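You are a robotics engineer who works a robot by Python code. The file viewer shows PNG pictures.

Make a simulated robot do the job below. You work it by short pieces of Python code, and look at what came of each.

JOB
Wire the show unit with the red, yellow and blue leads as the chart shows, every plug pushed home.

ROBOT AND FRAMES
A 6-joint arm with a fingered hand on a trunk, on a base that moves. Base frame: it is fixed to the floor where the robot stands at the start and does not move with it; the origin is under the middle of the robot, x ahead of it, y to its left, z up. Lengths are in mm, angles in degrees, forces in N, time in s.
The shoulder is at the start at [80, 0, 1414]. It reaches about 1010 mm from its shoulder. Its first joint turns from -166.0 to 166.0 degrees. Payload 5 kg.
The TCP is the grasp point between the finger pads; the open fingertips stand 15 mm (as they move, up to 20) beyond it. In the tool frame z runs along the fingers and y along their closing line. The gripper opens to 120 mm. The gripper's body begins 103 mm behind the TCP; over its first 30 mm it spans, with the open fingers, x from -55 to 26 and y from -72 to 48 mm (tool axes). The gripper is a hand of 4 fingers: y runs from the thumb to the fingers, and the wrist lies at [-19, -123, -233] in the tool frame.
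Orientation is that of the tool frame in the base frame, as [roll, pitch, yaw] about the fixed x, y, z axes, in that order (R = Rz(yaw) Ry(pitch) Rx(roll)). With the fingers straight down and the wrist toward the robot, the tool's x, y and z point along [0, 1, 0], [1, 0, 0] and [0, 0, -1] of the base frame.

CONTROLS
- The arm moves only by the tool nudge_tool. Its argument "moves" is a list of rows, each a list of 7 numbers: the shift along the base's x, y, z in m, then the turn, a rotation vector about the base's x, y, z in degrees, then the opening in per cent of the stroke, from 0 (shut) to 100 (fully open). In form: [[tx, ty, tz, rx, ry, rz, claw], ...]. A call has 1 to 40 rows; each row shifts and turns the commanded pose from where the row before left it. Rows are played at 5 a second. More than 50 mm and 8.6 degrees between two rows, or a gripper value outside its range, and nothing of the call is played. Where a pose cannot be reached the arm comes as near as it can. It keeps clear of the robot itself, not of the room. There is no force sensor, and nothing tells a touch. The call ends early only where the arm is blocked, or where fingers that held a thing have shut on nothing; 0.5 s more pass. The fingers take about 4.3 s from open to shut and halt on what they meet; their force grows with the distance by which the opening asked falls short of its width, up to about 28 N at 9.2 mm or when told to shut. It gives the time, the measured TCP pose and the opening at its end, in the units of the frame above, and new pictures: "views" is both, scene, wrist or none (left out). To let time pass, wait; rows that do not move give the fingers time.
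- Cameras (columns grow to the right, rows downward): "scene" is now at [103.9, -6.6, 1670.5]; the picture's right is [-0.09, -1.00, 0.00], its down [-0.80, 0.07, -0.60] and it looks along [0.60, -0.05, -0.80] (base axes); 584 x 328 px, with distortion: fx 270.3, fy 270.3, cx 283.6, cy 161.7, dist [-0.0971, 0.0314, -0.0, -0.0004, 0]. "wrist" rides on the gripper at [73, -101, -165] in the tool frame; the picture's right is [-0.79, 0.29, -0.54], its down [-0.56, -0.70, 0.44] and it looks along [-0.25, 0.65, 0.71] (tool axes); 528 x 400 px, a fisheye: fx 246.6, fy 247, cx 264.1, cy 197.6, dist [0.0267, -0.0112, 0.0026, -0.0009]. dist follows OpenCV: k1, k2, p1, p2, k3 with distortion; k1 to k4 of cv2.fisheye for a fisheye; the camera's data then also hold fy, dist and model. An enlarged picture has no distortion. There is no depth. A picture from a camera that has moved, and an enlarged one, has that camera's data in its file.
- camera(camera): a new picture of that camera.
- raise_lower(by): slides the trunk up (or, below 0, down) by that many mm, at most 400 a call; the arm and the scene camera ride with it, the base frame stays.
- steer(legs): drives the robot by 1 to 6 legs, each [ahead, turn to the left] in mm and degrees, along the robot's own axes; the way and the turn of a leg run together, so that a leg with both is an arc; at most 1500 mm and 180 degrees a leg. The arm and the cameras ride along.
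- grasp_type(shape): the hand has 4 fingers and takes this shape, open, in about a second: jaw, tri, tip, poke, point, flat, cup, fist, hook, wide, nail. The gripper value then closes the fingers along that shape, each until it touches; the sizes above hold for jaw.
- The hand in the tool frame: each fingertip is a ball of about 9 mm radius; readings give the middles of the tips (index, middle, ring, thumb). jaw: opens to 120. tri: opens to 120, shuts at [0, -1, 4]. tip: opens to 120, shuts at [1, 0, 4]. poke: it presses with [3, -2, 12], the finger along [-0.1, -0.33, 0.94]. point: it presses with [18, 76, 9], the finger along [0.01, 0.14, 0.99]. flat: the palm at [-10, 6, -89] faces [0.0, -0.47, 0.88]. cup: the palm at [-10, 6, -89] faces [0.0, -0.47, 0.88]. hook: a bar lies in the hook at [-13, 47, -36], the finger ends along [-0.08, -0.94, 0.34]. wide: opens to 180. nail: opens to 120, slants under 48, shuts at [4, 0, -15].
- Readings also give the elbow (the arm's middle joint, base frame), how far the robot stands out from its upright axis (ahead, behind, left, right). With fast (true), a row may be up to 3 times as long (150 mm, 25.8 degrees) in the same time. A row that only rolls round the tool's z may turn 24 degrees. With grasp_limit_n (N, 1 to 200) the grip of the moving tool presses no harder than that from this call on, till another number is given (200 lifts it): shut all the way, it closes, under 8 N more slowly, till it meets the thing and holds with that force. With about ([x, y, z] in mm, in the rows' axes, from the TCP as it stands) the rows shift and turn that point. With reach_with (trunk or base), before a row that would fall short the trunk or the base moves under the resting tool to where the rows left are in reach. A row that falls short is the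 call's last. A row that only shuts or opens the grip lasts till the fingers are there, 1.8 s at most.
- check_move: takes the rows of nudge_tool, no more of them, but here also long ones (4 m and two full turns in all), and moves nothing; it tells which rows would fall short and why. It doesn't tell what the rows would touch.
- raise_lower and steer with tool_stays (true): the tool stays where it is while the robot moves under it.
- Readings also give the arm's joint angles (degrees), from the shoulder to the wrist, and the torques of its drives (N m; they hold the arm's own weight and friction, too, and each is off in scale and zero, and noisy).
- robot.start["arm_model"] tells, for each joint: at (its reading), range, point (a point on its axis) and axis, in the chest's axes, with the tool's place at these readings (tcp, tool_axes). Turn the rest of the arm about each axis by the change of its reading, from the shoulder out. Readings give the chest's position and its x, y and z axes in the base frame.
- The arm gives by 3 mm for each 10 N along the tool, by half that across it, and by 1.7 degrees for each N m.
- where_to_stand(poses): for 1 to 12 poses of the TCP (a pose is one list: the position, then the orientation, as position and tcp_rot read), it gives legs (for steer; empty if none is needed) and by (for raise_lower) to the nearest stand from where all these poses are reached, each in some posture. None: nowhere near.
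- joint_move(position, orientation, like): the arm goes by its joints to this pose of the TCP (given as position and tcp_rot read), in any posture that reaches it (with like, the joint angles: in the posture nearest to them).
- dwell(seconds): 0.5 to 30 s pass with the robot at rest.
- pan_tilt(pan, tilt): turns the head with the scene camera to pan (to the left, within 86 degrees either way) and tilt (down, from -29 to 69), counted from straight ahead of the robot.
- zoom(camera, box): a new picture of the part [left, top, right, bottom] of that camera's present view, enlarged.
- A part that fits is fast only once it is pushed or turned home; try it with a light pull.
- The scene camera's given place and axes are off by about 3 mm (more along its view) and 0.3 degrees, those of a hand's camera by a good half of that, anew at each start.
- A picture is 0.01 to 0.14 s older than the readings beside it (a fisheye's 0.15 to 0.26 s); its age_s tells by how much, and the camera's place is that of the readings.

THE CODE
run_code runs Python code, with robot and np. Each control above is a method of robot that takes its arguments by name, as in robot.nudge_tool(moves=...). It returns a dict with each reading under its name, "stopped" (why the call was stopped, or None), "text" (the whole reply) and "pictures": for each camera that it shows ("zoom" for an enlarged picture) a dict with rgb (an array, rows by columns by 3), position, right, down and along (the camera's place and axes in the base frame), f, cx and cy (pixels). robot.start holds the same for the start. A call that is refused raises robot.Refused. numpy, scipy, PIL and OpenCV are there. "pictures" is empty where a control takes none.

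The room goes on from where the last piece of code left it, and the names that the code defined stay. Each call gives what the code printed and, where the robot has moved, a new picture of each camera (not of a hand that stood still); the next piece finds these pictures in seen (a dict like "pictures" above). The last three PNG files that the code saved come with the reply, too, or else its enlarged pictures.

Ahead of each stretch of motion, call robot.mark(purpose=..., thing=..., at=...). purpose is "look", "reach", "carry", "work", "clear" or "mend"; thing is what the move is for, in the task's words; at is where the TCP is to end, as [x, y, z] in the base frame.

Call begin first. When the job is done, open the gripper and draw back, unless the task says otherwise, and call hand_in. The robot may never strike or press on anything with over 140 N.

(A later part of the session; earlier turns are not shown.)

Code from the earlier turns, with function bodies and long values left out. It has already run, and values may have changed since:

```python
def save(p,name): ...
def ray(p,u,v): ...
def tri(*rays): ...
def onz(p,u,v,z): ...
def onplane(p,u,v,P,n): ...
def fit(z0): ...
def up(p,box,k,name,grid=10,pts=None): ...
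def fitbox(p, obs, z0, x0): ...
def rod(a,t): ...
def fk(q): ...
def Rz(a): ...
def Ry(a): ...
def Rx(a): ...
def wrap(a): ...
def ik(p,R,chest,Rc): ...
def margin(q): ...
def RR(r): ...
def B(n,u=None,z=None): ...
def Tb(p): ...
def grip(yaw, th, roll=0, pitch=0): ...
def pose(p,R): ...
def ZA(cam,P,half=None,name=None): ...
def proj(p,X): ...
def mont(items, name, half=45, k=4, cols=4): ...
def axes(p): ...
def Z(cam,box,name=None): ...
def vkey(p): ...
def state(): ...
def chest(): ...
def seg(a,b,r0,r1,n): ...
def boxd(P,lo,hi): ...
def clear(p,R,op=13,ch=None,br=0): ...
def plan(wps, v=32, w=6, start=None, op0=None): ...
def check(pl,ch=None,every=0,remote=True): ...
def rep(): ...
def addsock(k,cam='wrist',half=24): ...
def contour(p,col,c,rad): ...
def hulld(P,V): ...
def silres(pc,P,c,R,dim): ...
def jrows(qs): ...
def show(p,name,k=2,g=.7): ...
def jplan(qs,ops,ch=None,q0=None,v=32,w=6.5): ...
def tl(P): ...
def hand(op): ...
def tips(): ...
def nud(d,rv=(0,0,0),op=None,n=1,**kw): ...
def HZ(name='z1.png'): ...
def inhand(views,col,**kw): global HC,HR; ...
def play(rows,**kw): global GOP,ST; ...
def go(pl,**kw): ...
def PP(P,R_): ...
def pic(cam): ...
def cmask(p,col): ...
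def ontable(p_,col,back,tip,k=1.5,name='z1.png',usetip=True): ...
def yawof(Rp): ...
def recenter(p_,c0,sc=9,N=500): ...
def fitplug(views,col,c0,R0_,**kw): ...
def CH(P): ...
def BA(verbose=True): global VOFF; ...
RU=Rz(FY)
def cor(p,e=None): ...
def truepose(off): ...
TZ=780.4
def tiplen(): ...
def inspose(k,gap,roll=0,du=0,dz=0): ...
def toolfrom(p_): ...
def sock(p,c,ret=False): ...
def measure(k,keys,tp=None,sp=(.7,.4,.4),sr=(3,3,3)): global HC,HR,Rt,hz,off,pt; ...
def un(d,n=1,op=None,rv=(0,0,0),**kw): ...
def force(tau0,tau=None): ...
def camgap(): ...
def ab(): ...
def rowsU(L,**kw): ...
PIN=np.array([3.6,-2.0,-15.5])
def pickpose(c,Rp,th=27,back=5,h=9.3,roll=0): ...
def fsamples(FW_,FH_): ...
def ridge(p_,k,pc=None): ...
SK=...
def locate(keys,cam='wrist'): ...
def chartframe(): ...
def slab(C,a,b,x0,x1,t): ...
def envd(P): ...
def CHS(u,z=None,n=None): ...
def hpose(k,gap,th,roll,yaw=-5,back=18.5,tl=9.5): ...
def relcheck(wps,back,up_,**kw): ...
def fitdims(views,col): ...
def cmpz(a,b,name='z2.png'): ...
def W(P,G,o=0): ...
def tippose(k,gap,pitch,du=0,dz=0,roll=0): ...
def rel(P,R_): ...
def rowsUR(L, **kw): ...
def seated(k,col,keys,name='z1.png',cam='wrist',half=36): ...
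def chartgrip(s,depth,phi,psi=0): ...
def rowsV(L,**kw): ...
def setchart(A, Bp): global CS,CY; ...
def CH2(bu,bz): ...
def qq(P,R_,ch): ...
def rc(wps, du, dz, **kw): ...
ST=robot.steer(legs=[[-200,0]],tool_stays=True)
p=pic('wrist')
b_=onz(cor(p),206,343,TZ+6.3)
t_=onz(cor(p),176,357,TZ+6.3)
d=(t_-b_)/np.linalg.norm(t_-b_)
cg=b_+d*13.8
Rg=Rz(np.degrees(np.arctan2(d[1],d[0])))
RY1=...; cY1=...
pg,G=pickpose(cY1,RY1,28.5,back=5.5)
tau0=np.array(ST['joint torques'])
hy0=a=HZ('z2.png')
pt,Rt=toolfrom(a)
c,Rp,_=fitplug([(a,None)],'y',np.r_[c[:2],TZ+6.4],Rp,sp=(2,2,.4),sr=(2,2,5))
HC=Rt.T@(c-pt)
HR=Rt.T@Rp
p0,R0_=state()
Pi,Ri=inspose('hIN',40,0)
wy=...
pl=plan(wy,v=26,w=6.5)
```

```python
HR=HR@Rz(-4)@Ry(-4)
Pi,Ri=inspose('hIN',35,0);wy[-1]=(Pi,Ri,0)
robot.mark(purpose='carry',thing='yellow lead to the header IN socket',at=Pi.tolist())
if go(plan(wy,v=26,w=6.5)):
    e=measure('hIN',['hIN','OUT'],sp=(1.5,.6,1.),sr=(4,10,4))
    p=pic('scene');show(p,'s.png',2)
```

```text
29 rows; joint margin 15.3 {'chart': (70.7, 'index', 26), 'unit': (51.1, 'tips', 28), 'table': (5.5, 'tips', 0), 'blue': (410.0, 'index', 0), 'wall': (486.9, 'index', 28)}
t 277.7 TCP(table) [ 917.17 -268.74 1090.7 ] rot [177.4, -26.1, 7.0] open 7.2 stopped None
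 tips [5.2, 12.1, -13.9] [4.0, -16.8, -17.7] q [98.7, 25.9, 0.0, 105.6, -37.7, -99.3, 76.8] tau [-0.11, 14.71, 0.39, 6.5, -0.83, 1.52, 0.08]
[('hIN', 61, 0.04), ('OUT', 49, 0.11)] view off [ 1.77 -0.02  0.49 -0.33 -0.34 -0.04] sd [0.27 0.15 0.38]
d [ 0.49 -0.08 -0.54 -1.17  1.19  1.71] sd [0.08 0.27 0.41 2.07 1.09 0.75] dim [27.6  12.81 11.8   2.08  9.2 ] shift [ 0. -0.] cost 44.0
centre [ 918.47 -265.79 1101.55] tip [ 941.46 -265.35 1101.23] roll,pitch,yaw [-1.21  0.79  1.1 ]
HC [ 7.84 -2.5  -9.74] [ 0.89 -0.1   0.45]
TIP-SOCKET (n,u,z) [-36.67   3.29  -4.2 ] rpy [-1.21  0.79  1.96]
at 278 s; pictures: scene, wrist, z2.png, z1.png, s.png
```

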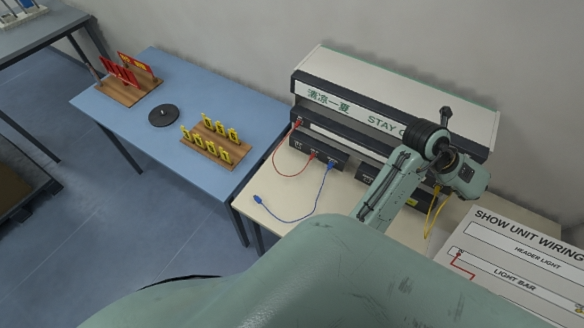

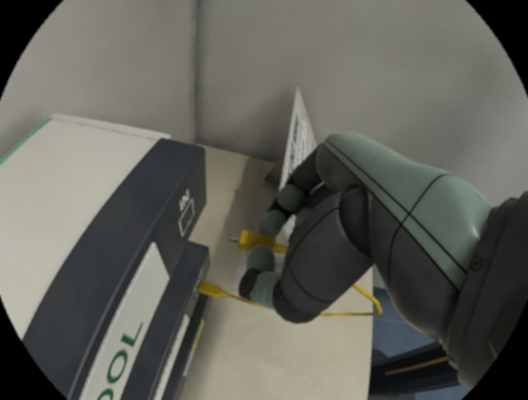

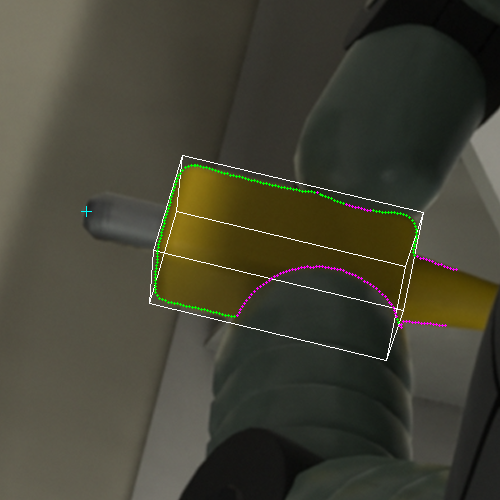

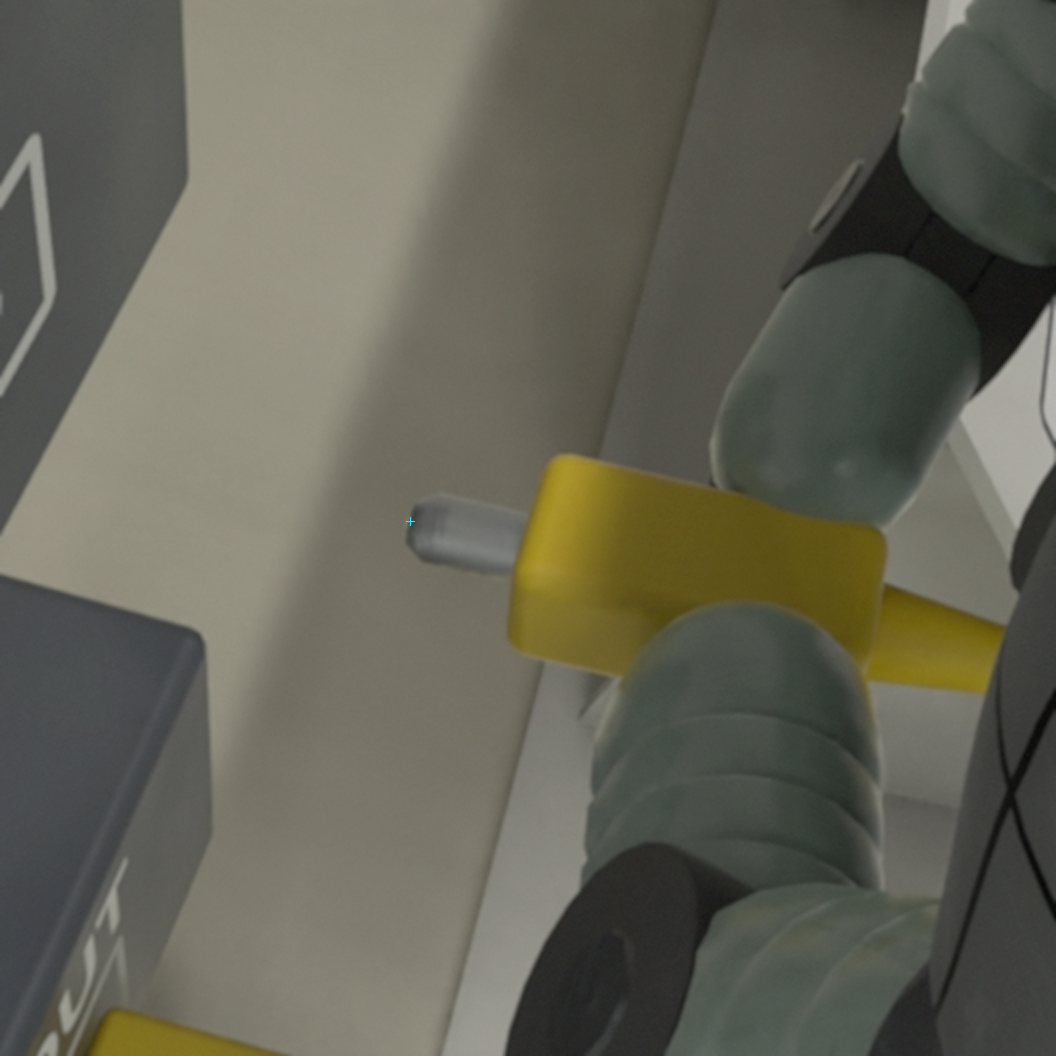

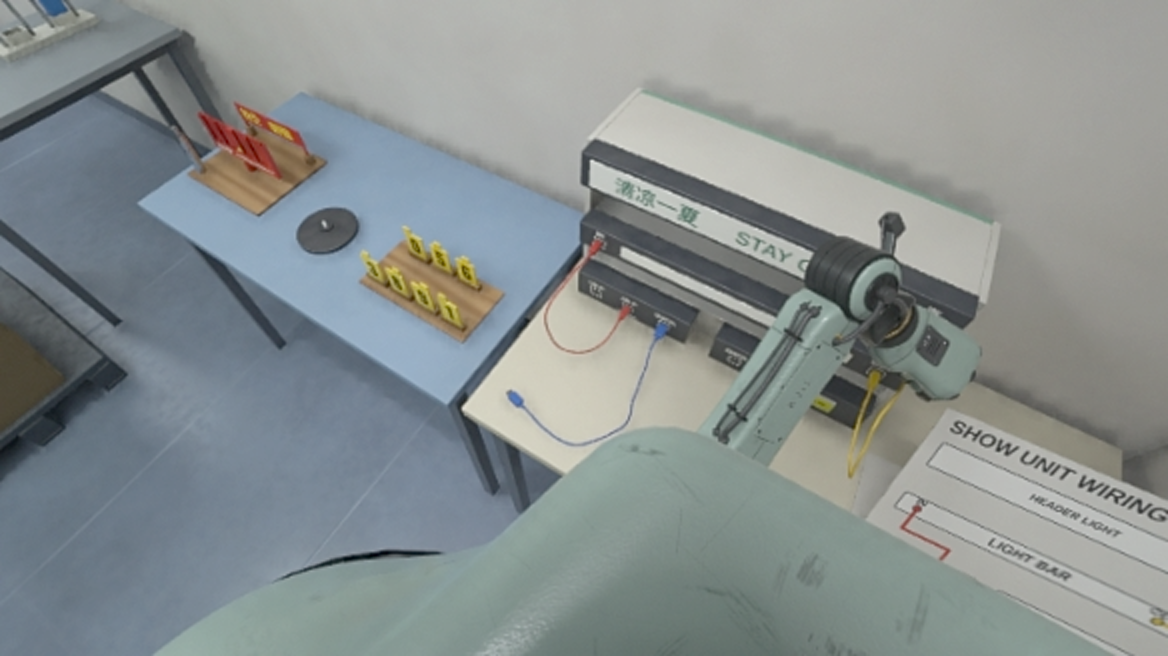

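```python
e=measure('hIN',['hIN','OUT'],tp=(407,526),sp=(.5,.25,.25),sr=(2,3,3))
P,R_=rel(*tippose('hIN',7,0,roll=-1))
robot.mark(purpose='carry',thing='yellow plug to the header IN socket',at=P.tolist())
go(plan([(P,R_,0)],v=10,w=3))
e=measure('hIN',['hIN','OUT'],tp=(407,526),sp=(.5,.3,.3),sr=(2,3,3))
```

```text
[('hIN', 61, 0.04), ('OUT', 49, 0.1)] view off [ 1.74 -0.02  0.51 -0.33 -0.33 -0.04] sd [0.27 0.15 0.38]
d [ 0.02 -0.03  0.01 -0.68 -0.15  0.68] sd [0.07 0.13 0.19 1.43 0.87 0.58] dim [27.6  12.81 11.8   2.08  9.2 ] shift [-0.  0.] cost 46.0
centre [ 918.5  -265.82 1101.54] tip [ 941.49 -265.11 1101.28] roll,pitch,yaw [-1.88  0.66  1.78]
HC [ 7.87 -2.47 -9.74] [ 0.89 -0.12  0.45]
TIP-SOCKET (n,u,z) [-36.64   3.53  -4.15] rpy [-1.88  0.66  2.63]
6 rows; joint margin 15.7 {'chart': (71.2, 'index', 0), 'unit': (21.3, 'tips', 5), 'table': (262.5, 'arm', 0), 'blue': (481.7, 'arm', 0), 'wall': (487.6, 'index', 5)}
t 279.4 TCP(table) [ 946.41 -272.39 1093.1 ] rot [178.6, -26.7, 3.7] open 7.2 stopped None
 tips [5.2, 12.1, -13.9] [4.0, -16.8, -17.7] q [98.3, 30.2, 0.0, 98.9, -38.1, -98.8, 81.3] tau [0.24, 15.66, 0.49, 6.78, -0.76, 1.46, 0.09]
[('hIN', 61, 0.08), ('OUT', 37, 1.41)] view off [-1.44  0.82  1.25  0.03  0.26  0.12] sd [0.24 0.54 0.8 ]
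d [-0.02 -0.01 -0.08 -2.25  0.15 -0.03] sd [0.07 0.15 0.23 1.31 0.89 0.56] dim [27.6  12.81 11.8   2.08  9.2 ] shift [-0. -0.] cost 46.2
centre [ 950.13 -270.37 1105.65] tip [ 973.12 -270.97 1105.57] roll,pitch,yaw [-3.63  0.2  -1.48]
HC [ 7.82 -2.46 -9.68] [ 0.89 -0.12  0.45]
TIP-SOCKET (n,u,z) [-4.93 -1.86  0.15] rpy [-3.63  0.2  -0.62]
at 279 s; pictures: scene, wrist, z2.png, z1.png
```

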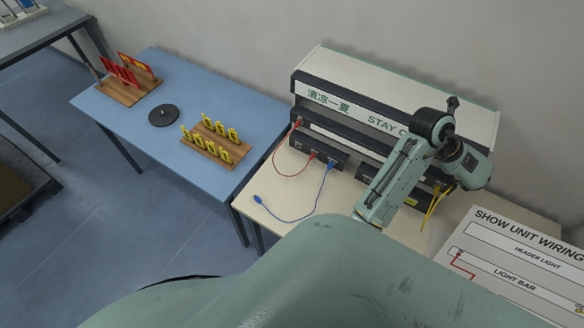

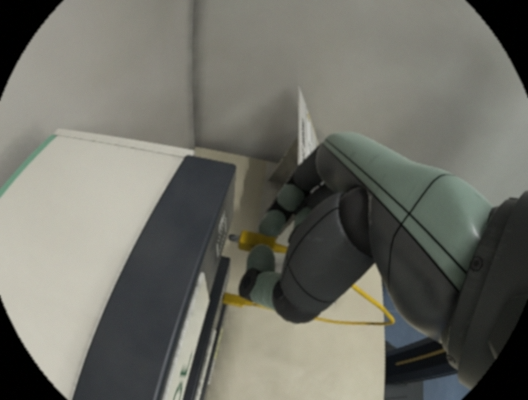

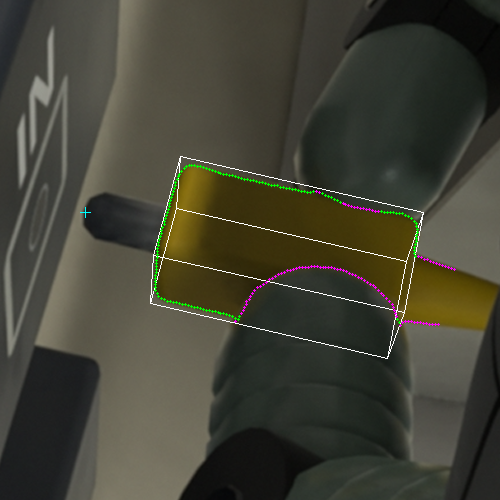

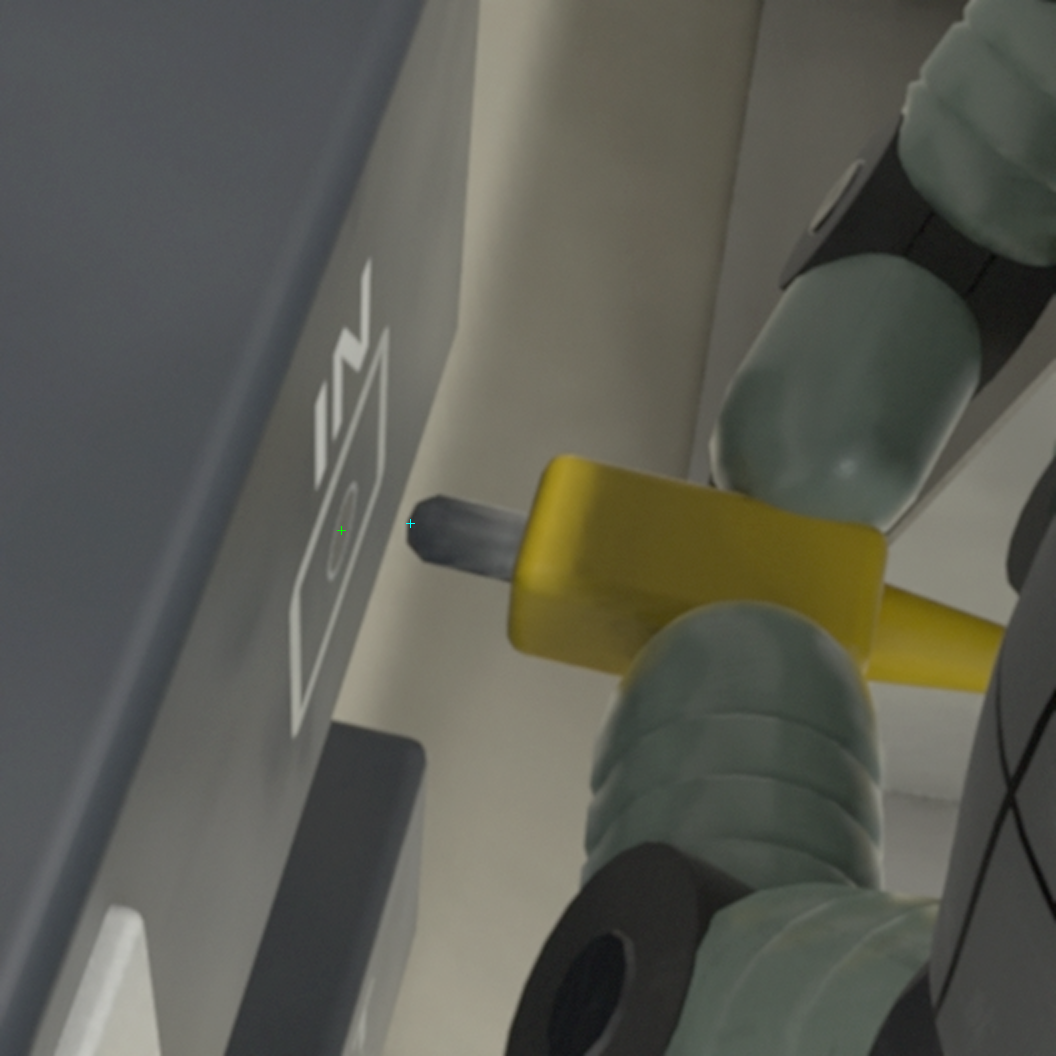

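```python
tau0=np.array(ST['joint torques'])
robot.mark(purpose='work',thing='yellow plug into the header IN socket',at=(state()[0]+RU@np.array([15,1.5,0])).tolist())
rowsU([(1.5,1.5,0),(2,0,0),(1.8,0,0),(1.1,0,0)]);print(force(tau0))
e=measure('hIN',['hIN'],sp=(.7,.4,.3),sr=(3,3,3))
```

```text
t 280.5 TCP(table) [ 953.19 -270.04 1094.  ] rot [178.6, -26.8, 3.9] open 7.7 stopped None
 tips [5.2, 12.1, -13.9] [4.0, -16.8, -17.7] q [98.0, 31.0, 0.0, 97.4, -38.2, -98.4, 81.9] tau [0.07, 16.79, 0.31, 6.23, -0.65, 1.72, 0.19]
[ 1.62 -0.35 -0.19]
[('hIN', 55, 0.05)] view off [-0.63 -0.34  0.39 -0.05  0.14  0.05] sd [0.45 0.87 1.09]
d [-0.44  0.08  0.01 -0.48 -0.83  0.96] sd [0.07 0.15 0.25 1.48 1.01 0.62] dim [27.6  12.81 11.8   2.08  9.2 ] shift [-0. -0.] cost 42.5
centre [ 955.85 -268.18 1106.64] tip [ 978.84 -268.34 1106.89] roll,pitch,yaw [-3.87 -0.63 -0.41]
HC [ 7.43 -2.49 -9.88] [ 0.89 -0.13  0.44]
TIP-SOCKET (n,u,z) [0.76 0.85 1.46] rpy [-3.87 -0.63  0.44]
at 281 s; pictures: scene, wrist, z2.png, z1.png
```

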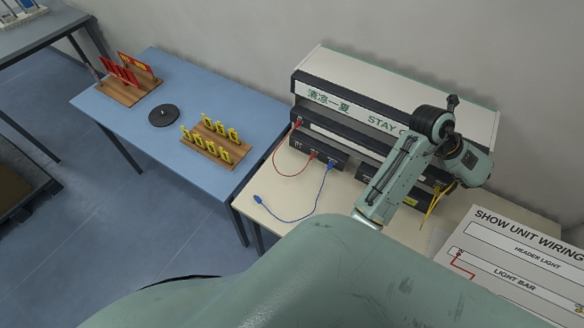

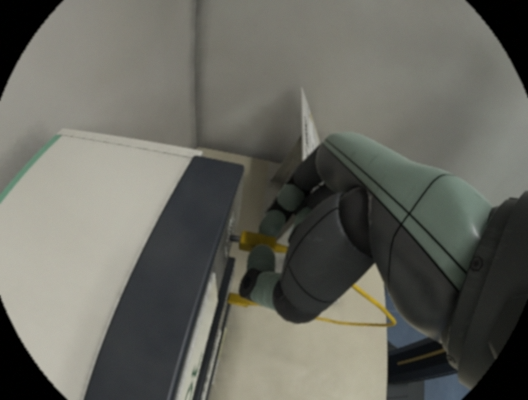

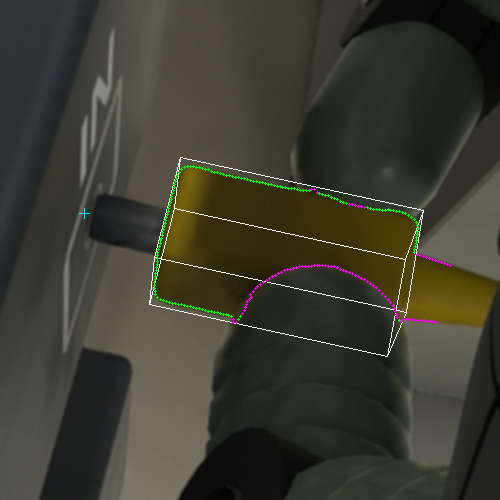

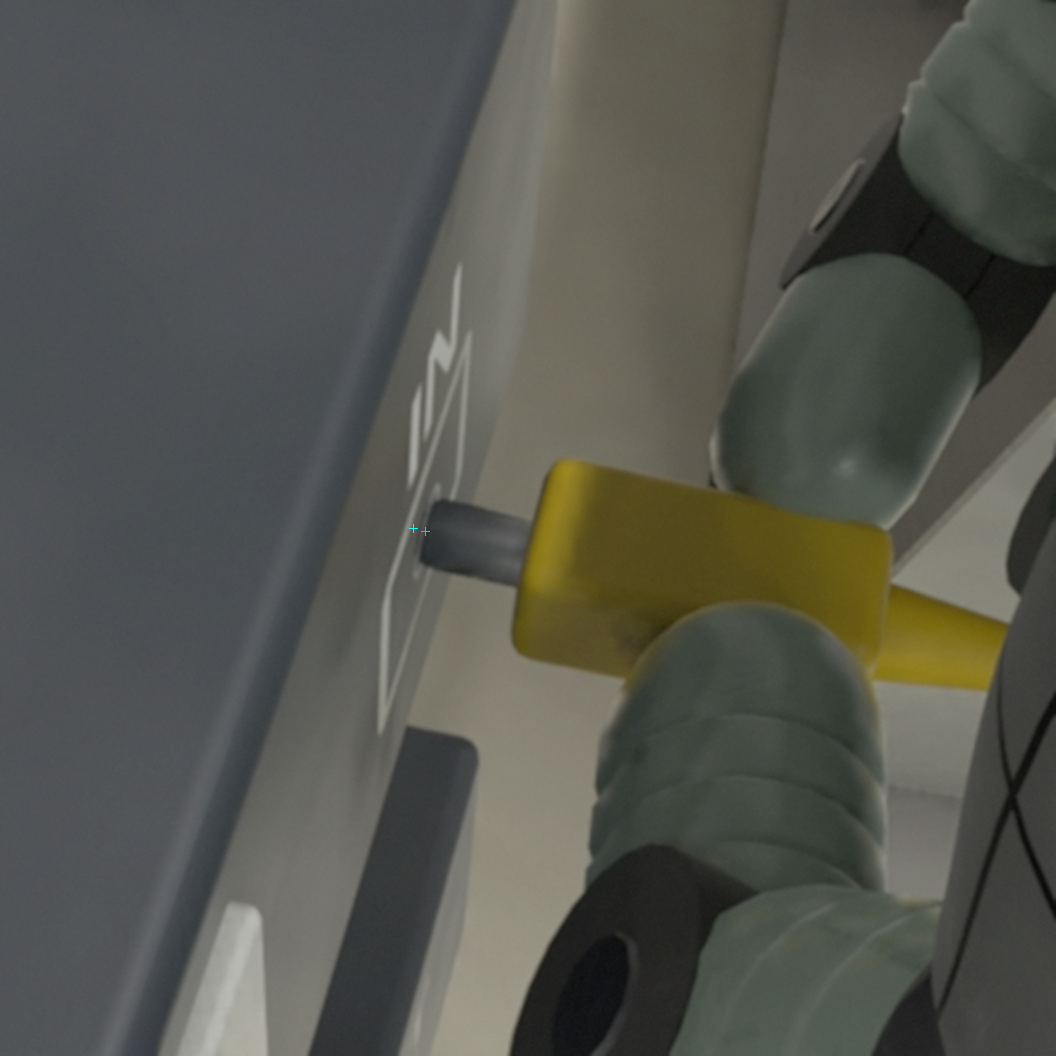

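```python
rowsU([(.7,0,0),(.7,0,0),(1,0,0),(2,.2,0),(2,.3,0),(2,.3,0)],grasp_limit_n=23)
print(force(tau0))
a=Z('wrist',[205,190,305,290]);show(a,'z1.png',2)
```

```text
t 282.3 TCP(table) [ 959.17 -271.2  1095.4 ] rot [178.6, -26.9, 3.9] open 6.8 stopped None
 tips [4.3, 11.3, -14.4] [2.7, -16.0, -16.8] q [97.9, 31.8, 0.0, 96.1, -38.2, -98.0, 82.2] tau [-1.05, 18.33, 0.45, 6.52, -0.31, 3.53, 0.61]
[ 9.92 -2.34 -0.07]
at 282 s; pictures: scene, wrist, z1.png
```

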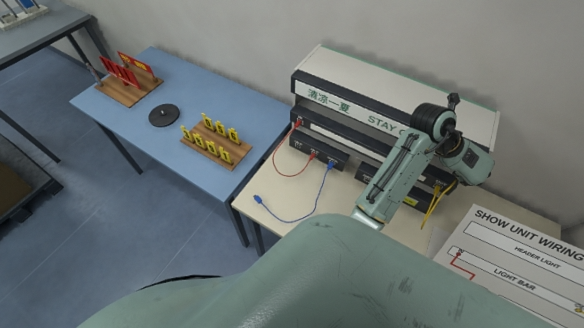

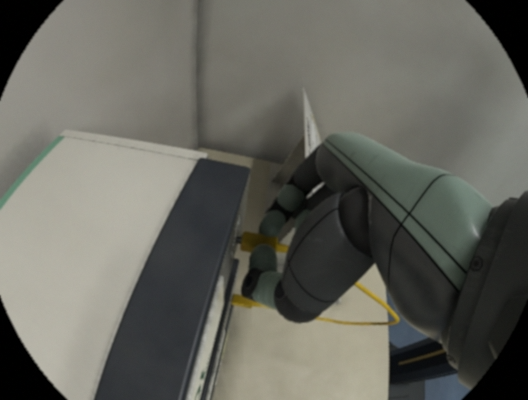

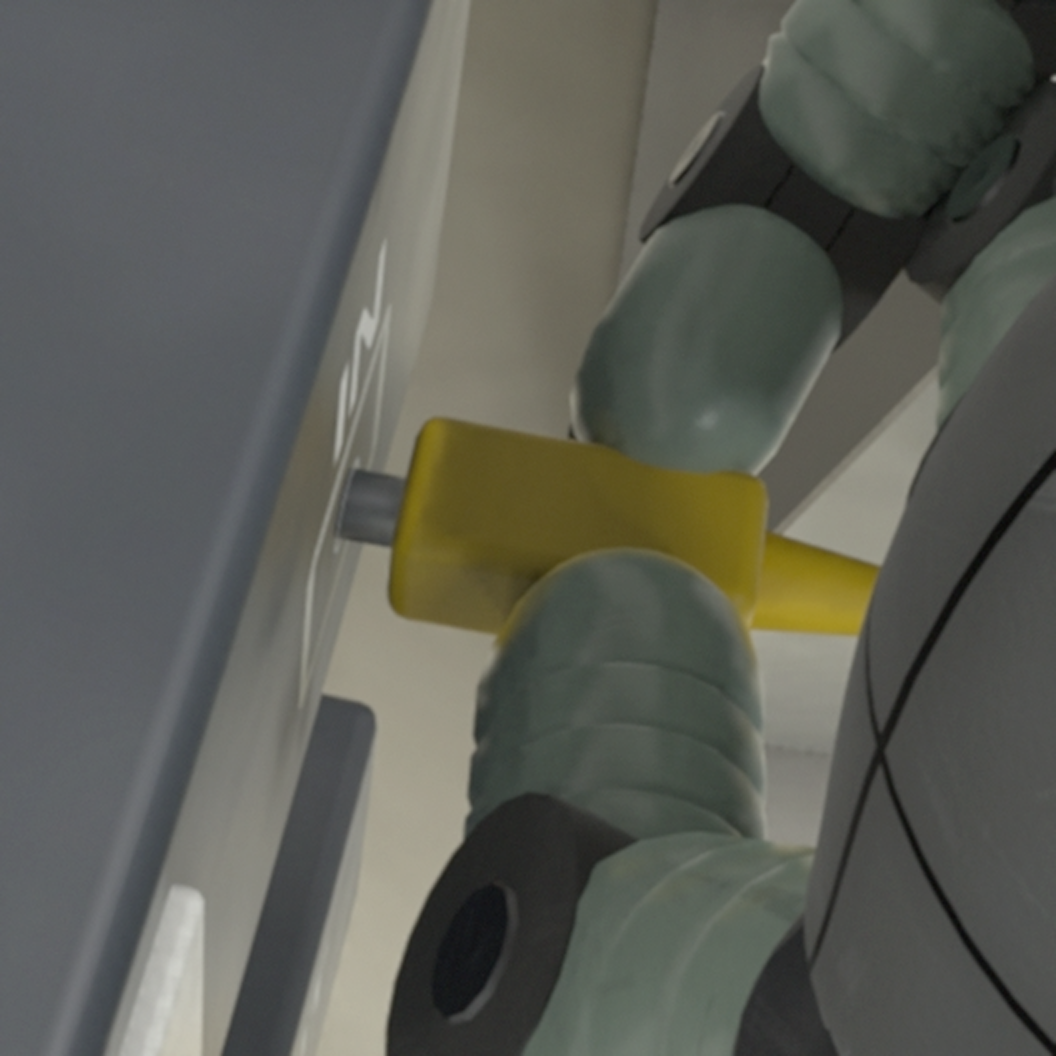

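```python
rowsUR([(3,.4,-.6,.5),(3,.4,-.5,.5),(2.5,.3,-.3,.3),(1.5,0,0,0),(1,0,0,0)])
print(force(tau0))
a=Z('wrist',[205,190,305,290]);show(a,'z1.png',2)
```

```text
t 283.5 TCP(table) [ 965.5  -269.07 1095.  ] rot [178.8, -28.3, 3.4] open 6.7 stopped None
 tips [5.0, 11.9, -14.4] [0.8, -14.8, -16.9] q [97.7, 32.1, 0.0, 94.9, -38.1, -96.6, 84.1] tau [-2.48, 20.26, 0.63, 6.52, 0.49, 4.63, 0.59]
[15.87 -1.63 -0.36]
at 284 s; pictures: scene, wrist, z1.png
```

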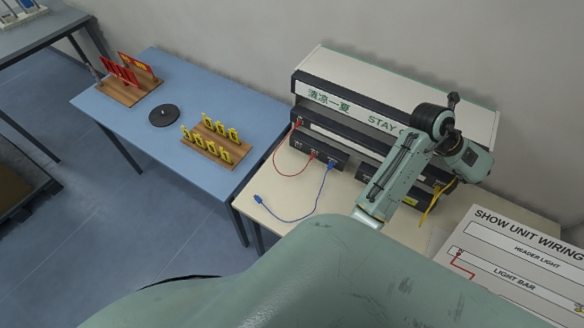

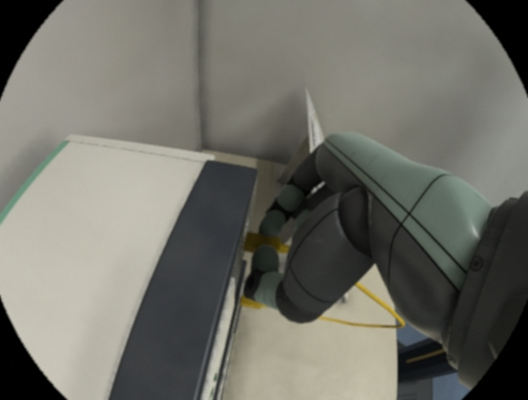

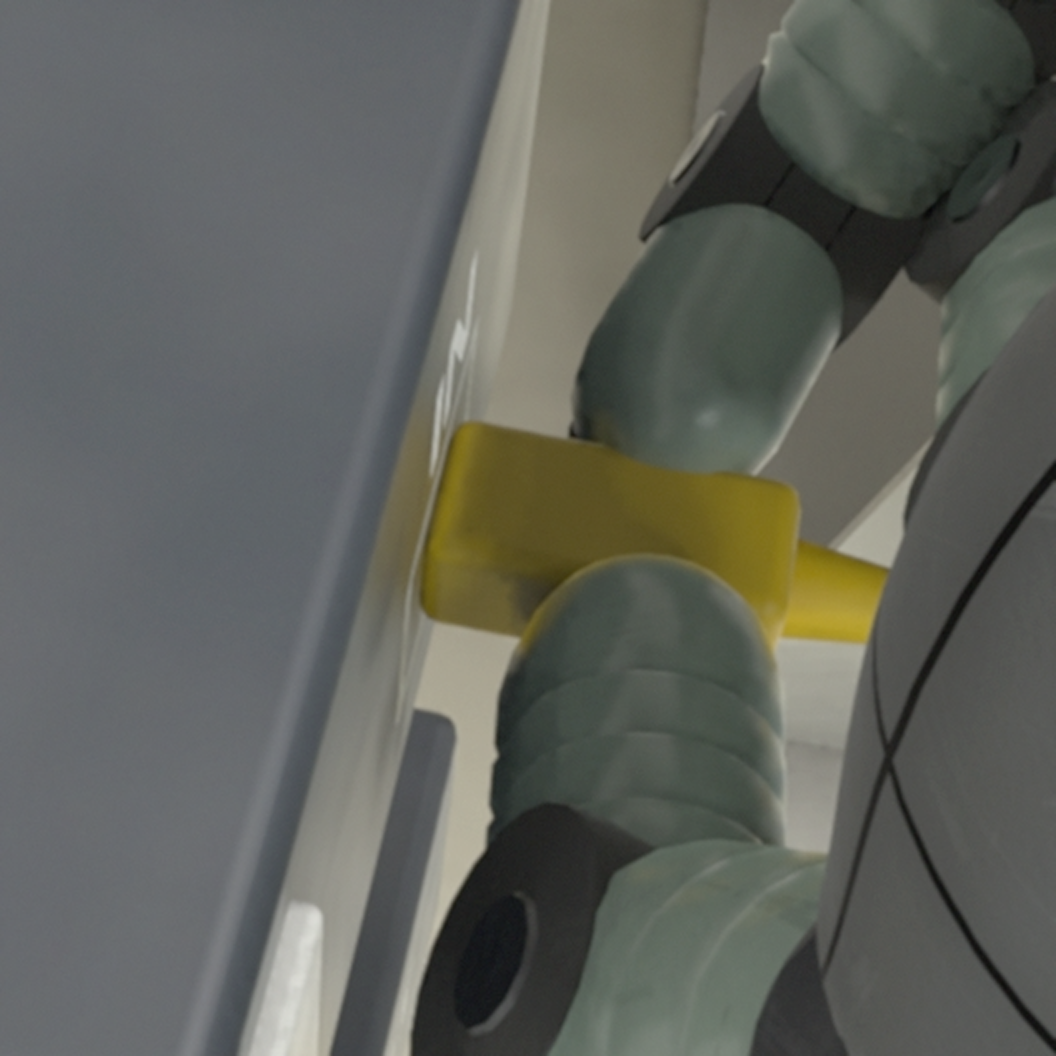

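```python
rowsU([(1.5,.4,0)]);print(force(tau0))
a=Z('wrist',[220,210,280,270]);show(a,'z2.png',1.5)
rowsU([(-3,-.3,0),(-3.5,-.3,0),(-3.5,-.3,0),(-3,0,0)]);print(force(tau0))
a=Z('wrist',[216,208,276,268]);show(a,'z1.png',1.5)
```

```text
t 284.2 TCP(table) [ 967.85 -269.53 1094.9 ] rot [179.0, -28.3, 3.3] open 6.8 stopped None
 tips [5.0, 11.9, -14.4] [0.3, -15.9, -17.0] q [97.7, 32.4, 0.0, 94.4, -38.1, -96.5, 84.3] tau [-2.4, 19.2, 0.8, 5.66, 0.45, 4.47, 0.57]
[15.97 -2.29 -1.89]
t 285.3 TCP(table) [ 964.18 -268.51 1093.1 ] rot [178.5, -28.2, 3.9] open 6.4 stopped None
 tips [5.3, 10.8, -14.3] [1.6, -14.6, -17.0] q [97.8, 31.4, 0.0, 96.0, -38.2, -96.6, 83.5] tau [1.83, 14.05, 0.69, 5.67, -1.3, -0.43, -0.2]
[-8.23  0.77 -0.94]
at 286 s; pictures: scene, wrist, z2.png, z1.png
```

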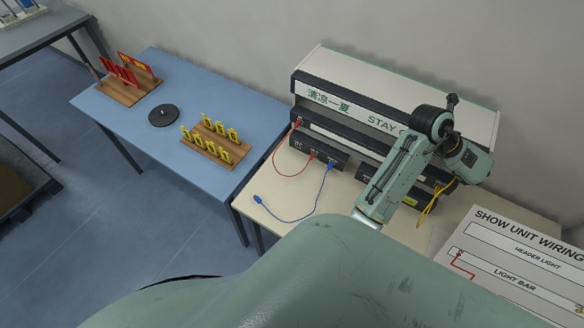

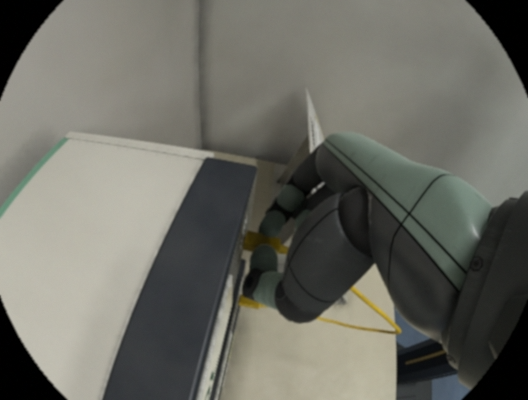

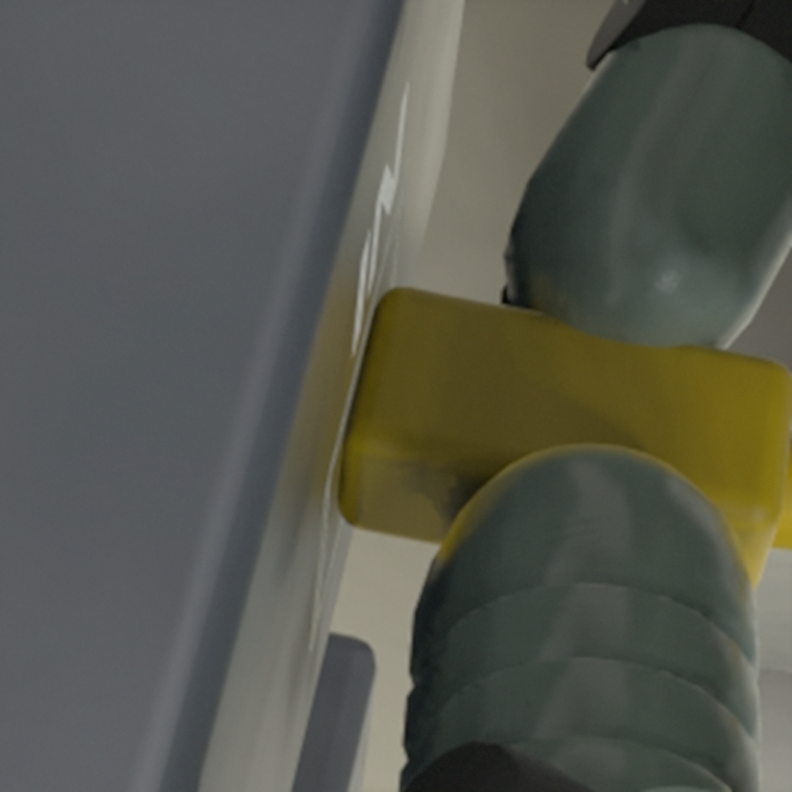

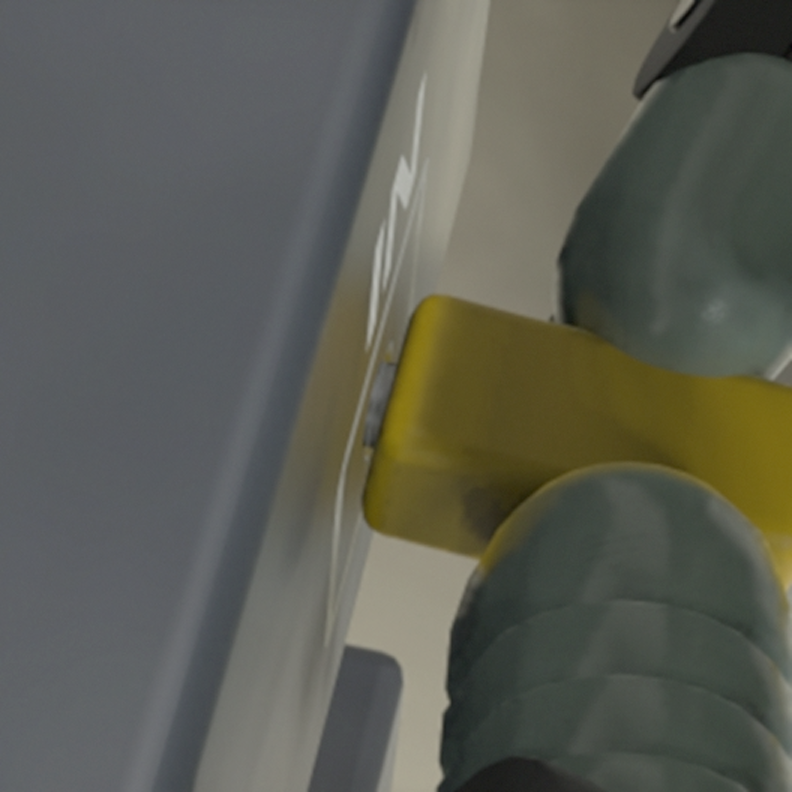

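```python
robot.mark(purpose='work',thing='yellow plug pressed home in the header IN socket',at=(state()[0]+RU@np.array([4,0,0])).tolist())
rowsU([(4,.3,0),(4,.3,0),(3,.3,0),(2,0,0)]);print(force(tau0))
a=Z('wrist',[220,210,280,270]);show(a,'z1.png',1.5)
```

```text
t 286.8 TCP(table) [ 967.71 -269.19 1094.4 ] rot [178.7, -28.1, 3.4] open 6.9 stopped None
 tips [7.5, 10.9, -14.0] [0.9, -14.5, -17.8] q [97.6, 32.3, 0.0, 94.3, -38.4, -96.4, 84.2] tau [-2.28, 19.87, 0.71, 6.25, 0.28, 4.61, 0.64]
[15.72 -2.4  -0.64]
at 287 s; pictures: scene, wrist, z1.png
```

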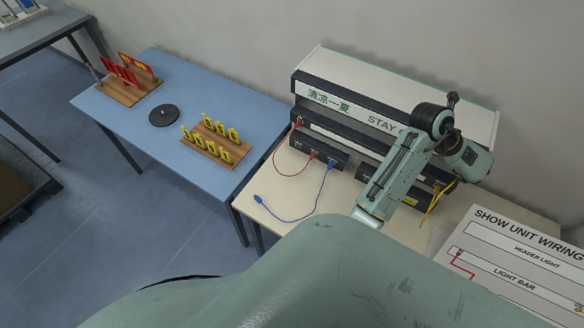

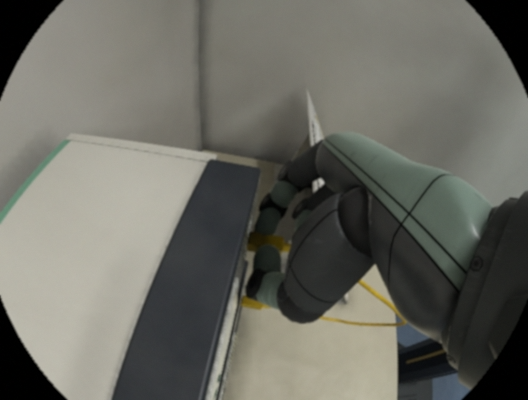

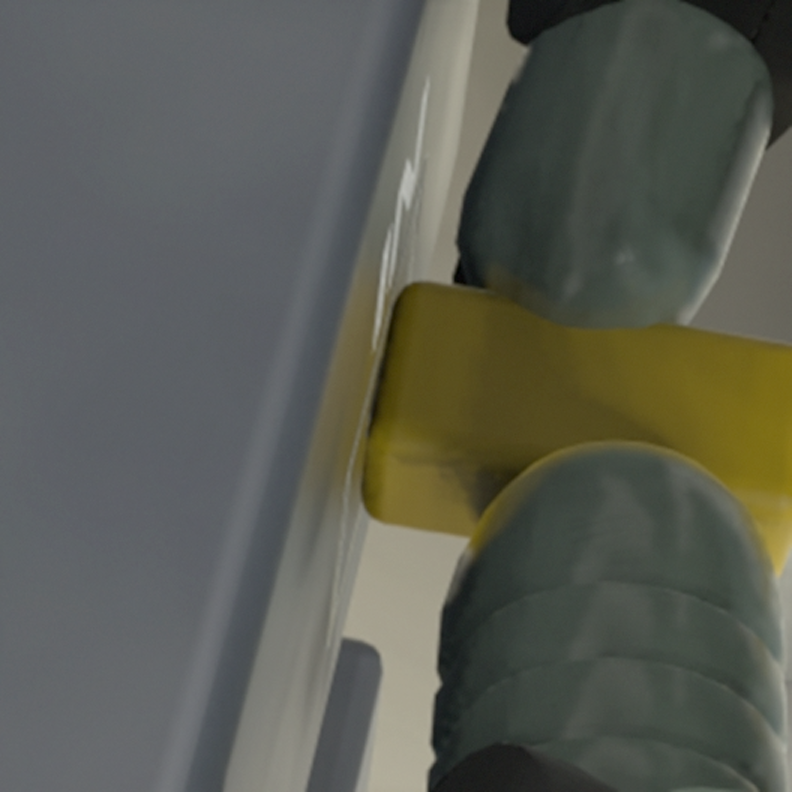

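```python
rowsU([(.5,1.5,0),(0,0,0),(-3,-.5,0),(-3,-.5,0),(-2.5,-.5,0),(-1.5,0,0)]);print(force(tau0))
a=Z('wrist',[216,208,276,268]);show(a,'z1.png',1.5)
```

```text
t 288.5 TCP(table) [ 966.16 -268.79 1093.2 ] rot [178.5, -28.0, 3.9] open 6.3 stopped None
 tips [5.0, 11.4, -13.5] [2.5, -15.2, -16.4] q [97.5, 31.8, 0.0, 95.5, -38.3, -96.7, 83.6] tau [1.57, 14.41, 0.31, 5.96, -0.84, -0.23, -0.2]
[-6.72  1.53 -1.28]
at 288 s; pictures: scene, wrist, z1.png
```

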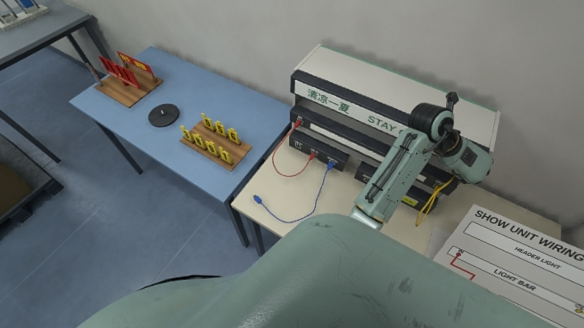

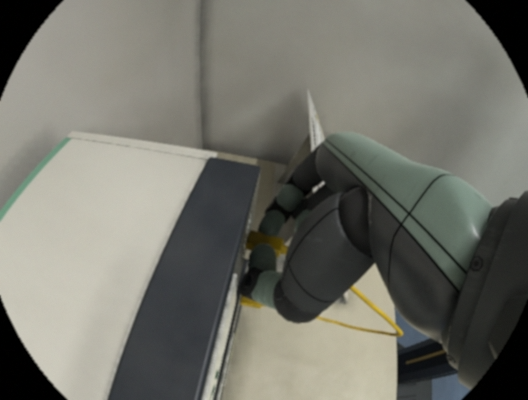

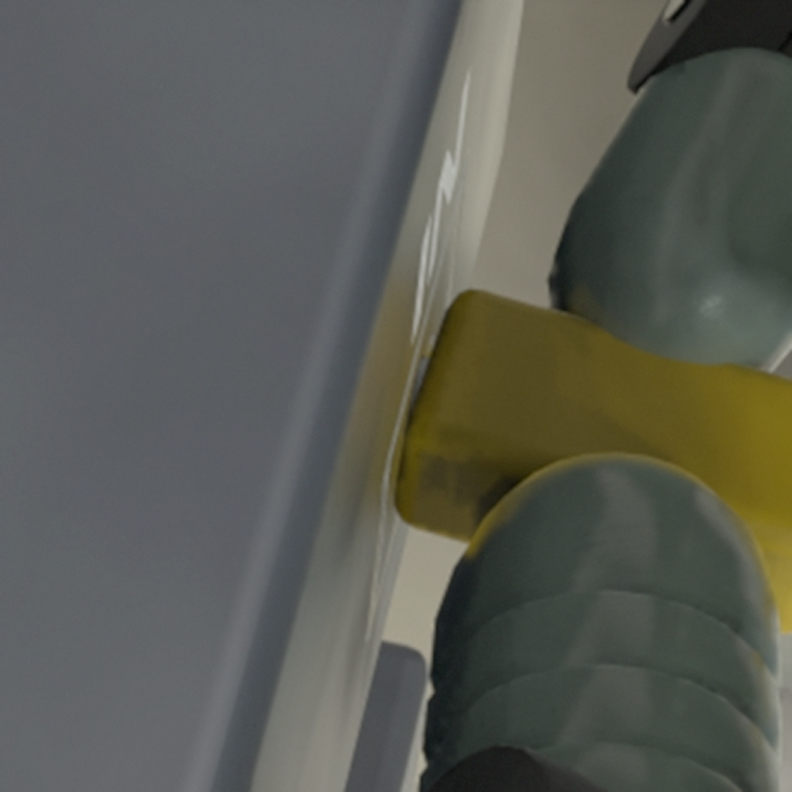

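```python
rowsU([(4,-.8,.2),(3.5,-.3,0),(0,0,0),(-4,0,0),(0,0,0,22)])
p0,R0_=state()
wr=[(p0+B(-2,0,12),R0_,22),(p0+B(-14,8,28),R0_,22),(p0+B(-45,55,34),grip(2,29,-2),23)]
robot.mark(purpose='clear',thing='yellow plug in the header IN socket',at=wr[-1][0].tolist())
go(plan(wr,v=14,w=4))
a2_=ZA('wrist',SK['hIN']-RU[:,0]*10,30);show(a2_,'z1.png',2)
a2_=ZA('wrist',SK['OUT']-RU[:,0]*10,22);show(a2_,'z2.png',1.5)
p=pic('wrist');show(p,'w.png',2)
```

```text
t 290.7 TCP(table) [ 967.58 -270.39 1091.5 ] rot [178.5, -28.0, 3.7] open 26.8 stopped None
 tips [4.1, 23.4, -13.6] [2.9, -23.5, -17.2] q [97.6, 32.0, 0.0, 94.9, -38.3, -96.4, 83.8] tau [0.33, 17.27, 0.7, 6.5, -0.85, 1.38, 0.14]
10 rows; joint margin 12.9 {'chart': (73.2, 'curl', 0), 'unit': (0.3, 'tips', 0), 'table': (259.9, 'arm', 9), 'blue': (467.0, 'arm', 9), 'wall': (485.6, 'index', 0)}
t 293.1 TCP(table) [ 923.51 -214.15 1126.2 ] rot [177.9, -29.0, 14.3] open 26.8 stopped None
 tips [4.1, 23.4, -13.6] [2.9, -23.5, -17.2] q [94.5, 26.0, 0.0, 112.2, -35.5, -101.4, 73.1] tau [0.67, 14.5, 0.65, 5.9, -0.53, 1.53, 0.19]
at 293 s; pictures: scene, wrist, z1.png, z2.png, w.png
```

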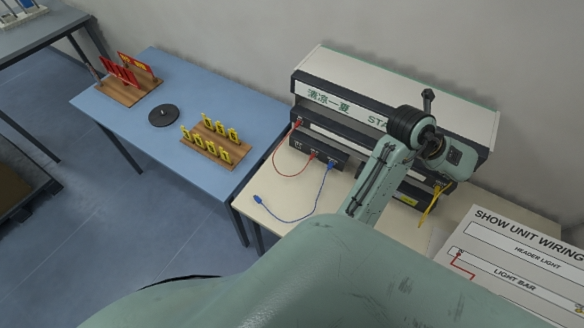

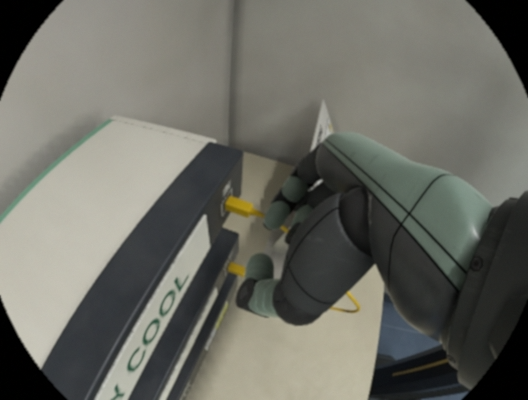

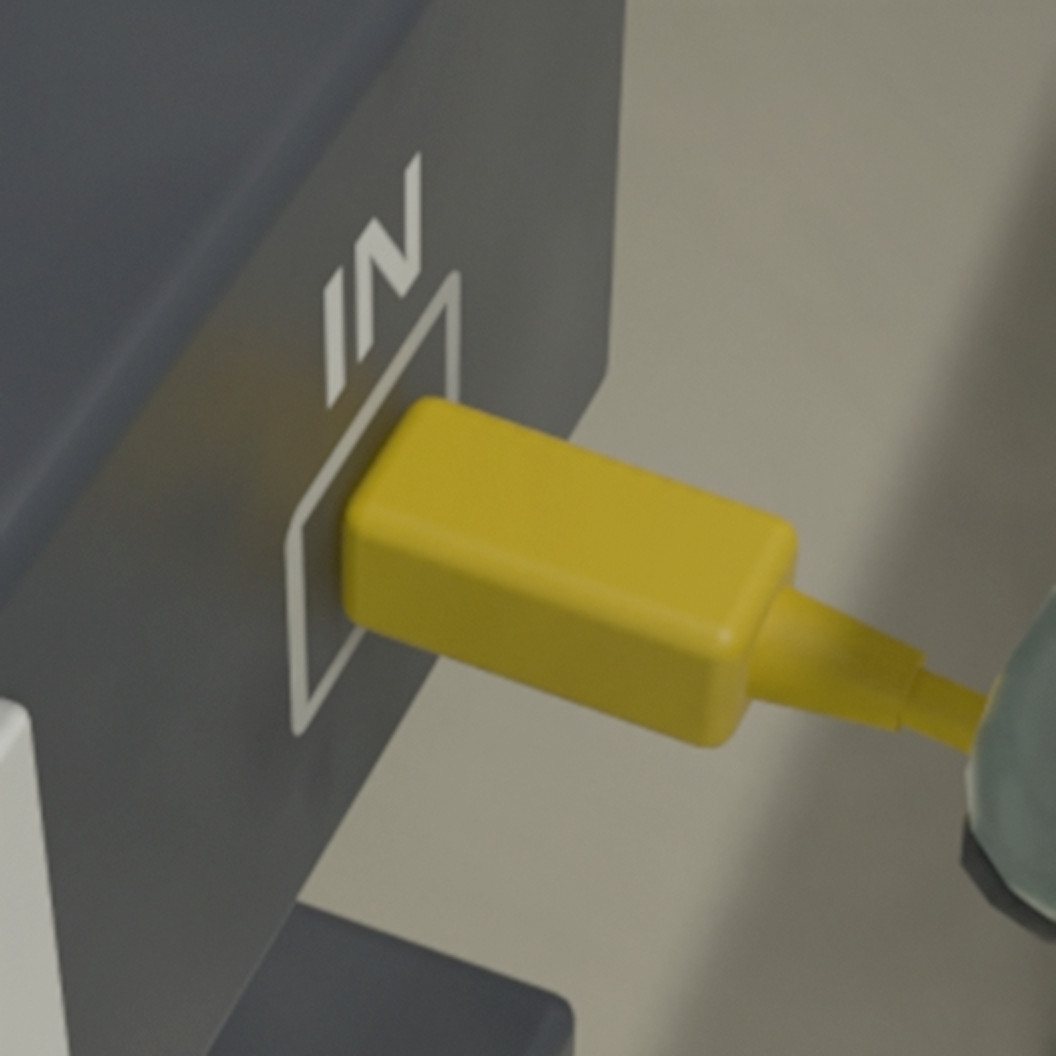

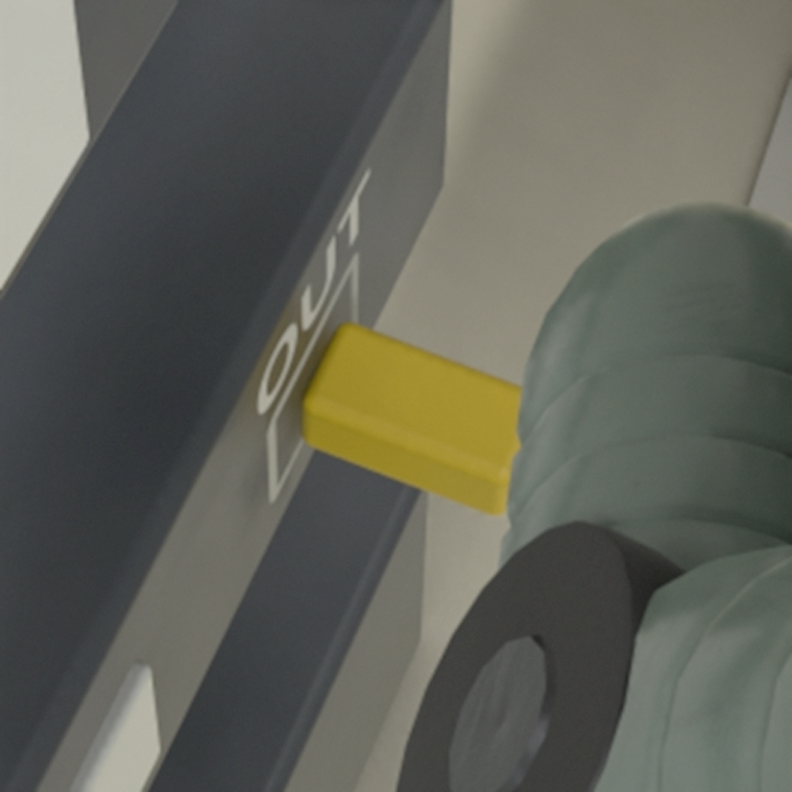

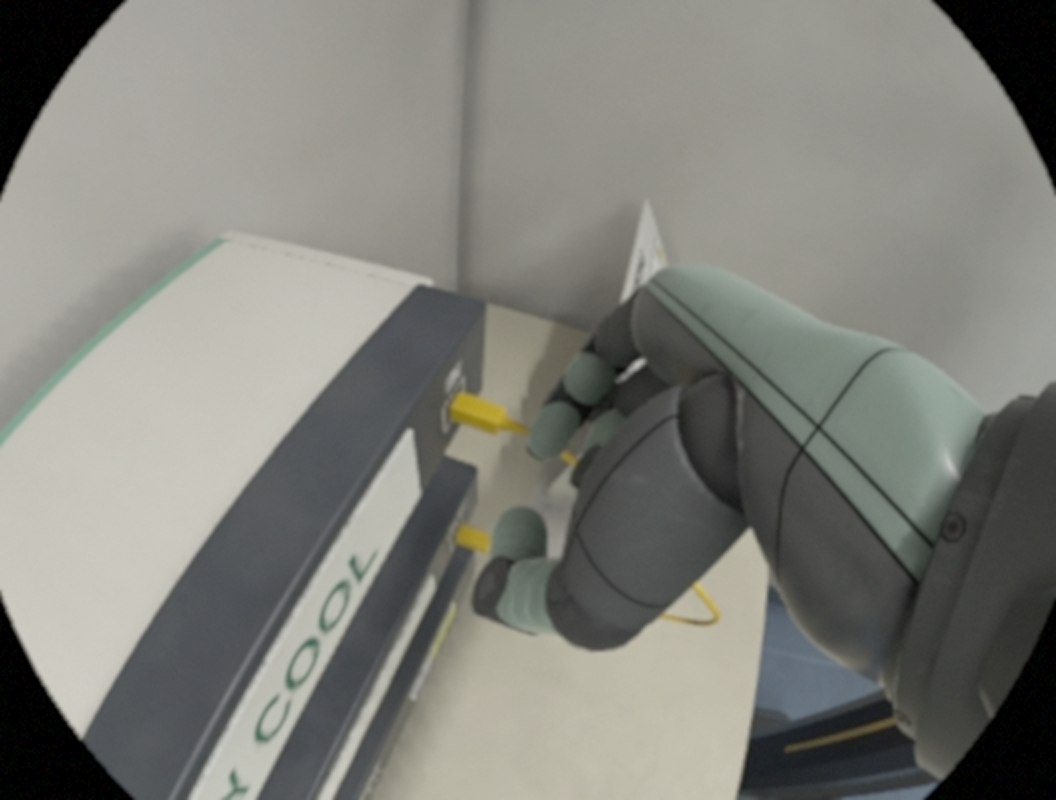

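```python
COL='b'
so=locate(['12','24','dD','IN'],'scene')
a=Z('scene',[232,185,286,215]);a['off']=so;show(a,'z2.png',2)
b=Z('scene',[230,140,390,230]);b['off']=so;show(b,'z1.png',2)
```

```text
[('12', 62, 0.08), ('24', 53, 0.25), ('dD', 49, 0.13), ('IN', 52, 0.05)] view off [-0.54  0.37  0.14 -0.02  0.05 -0.01] sd [0.46 0.61 0.3 ]
at 293 s; pictures: z2.png, z1.png
```

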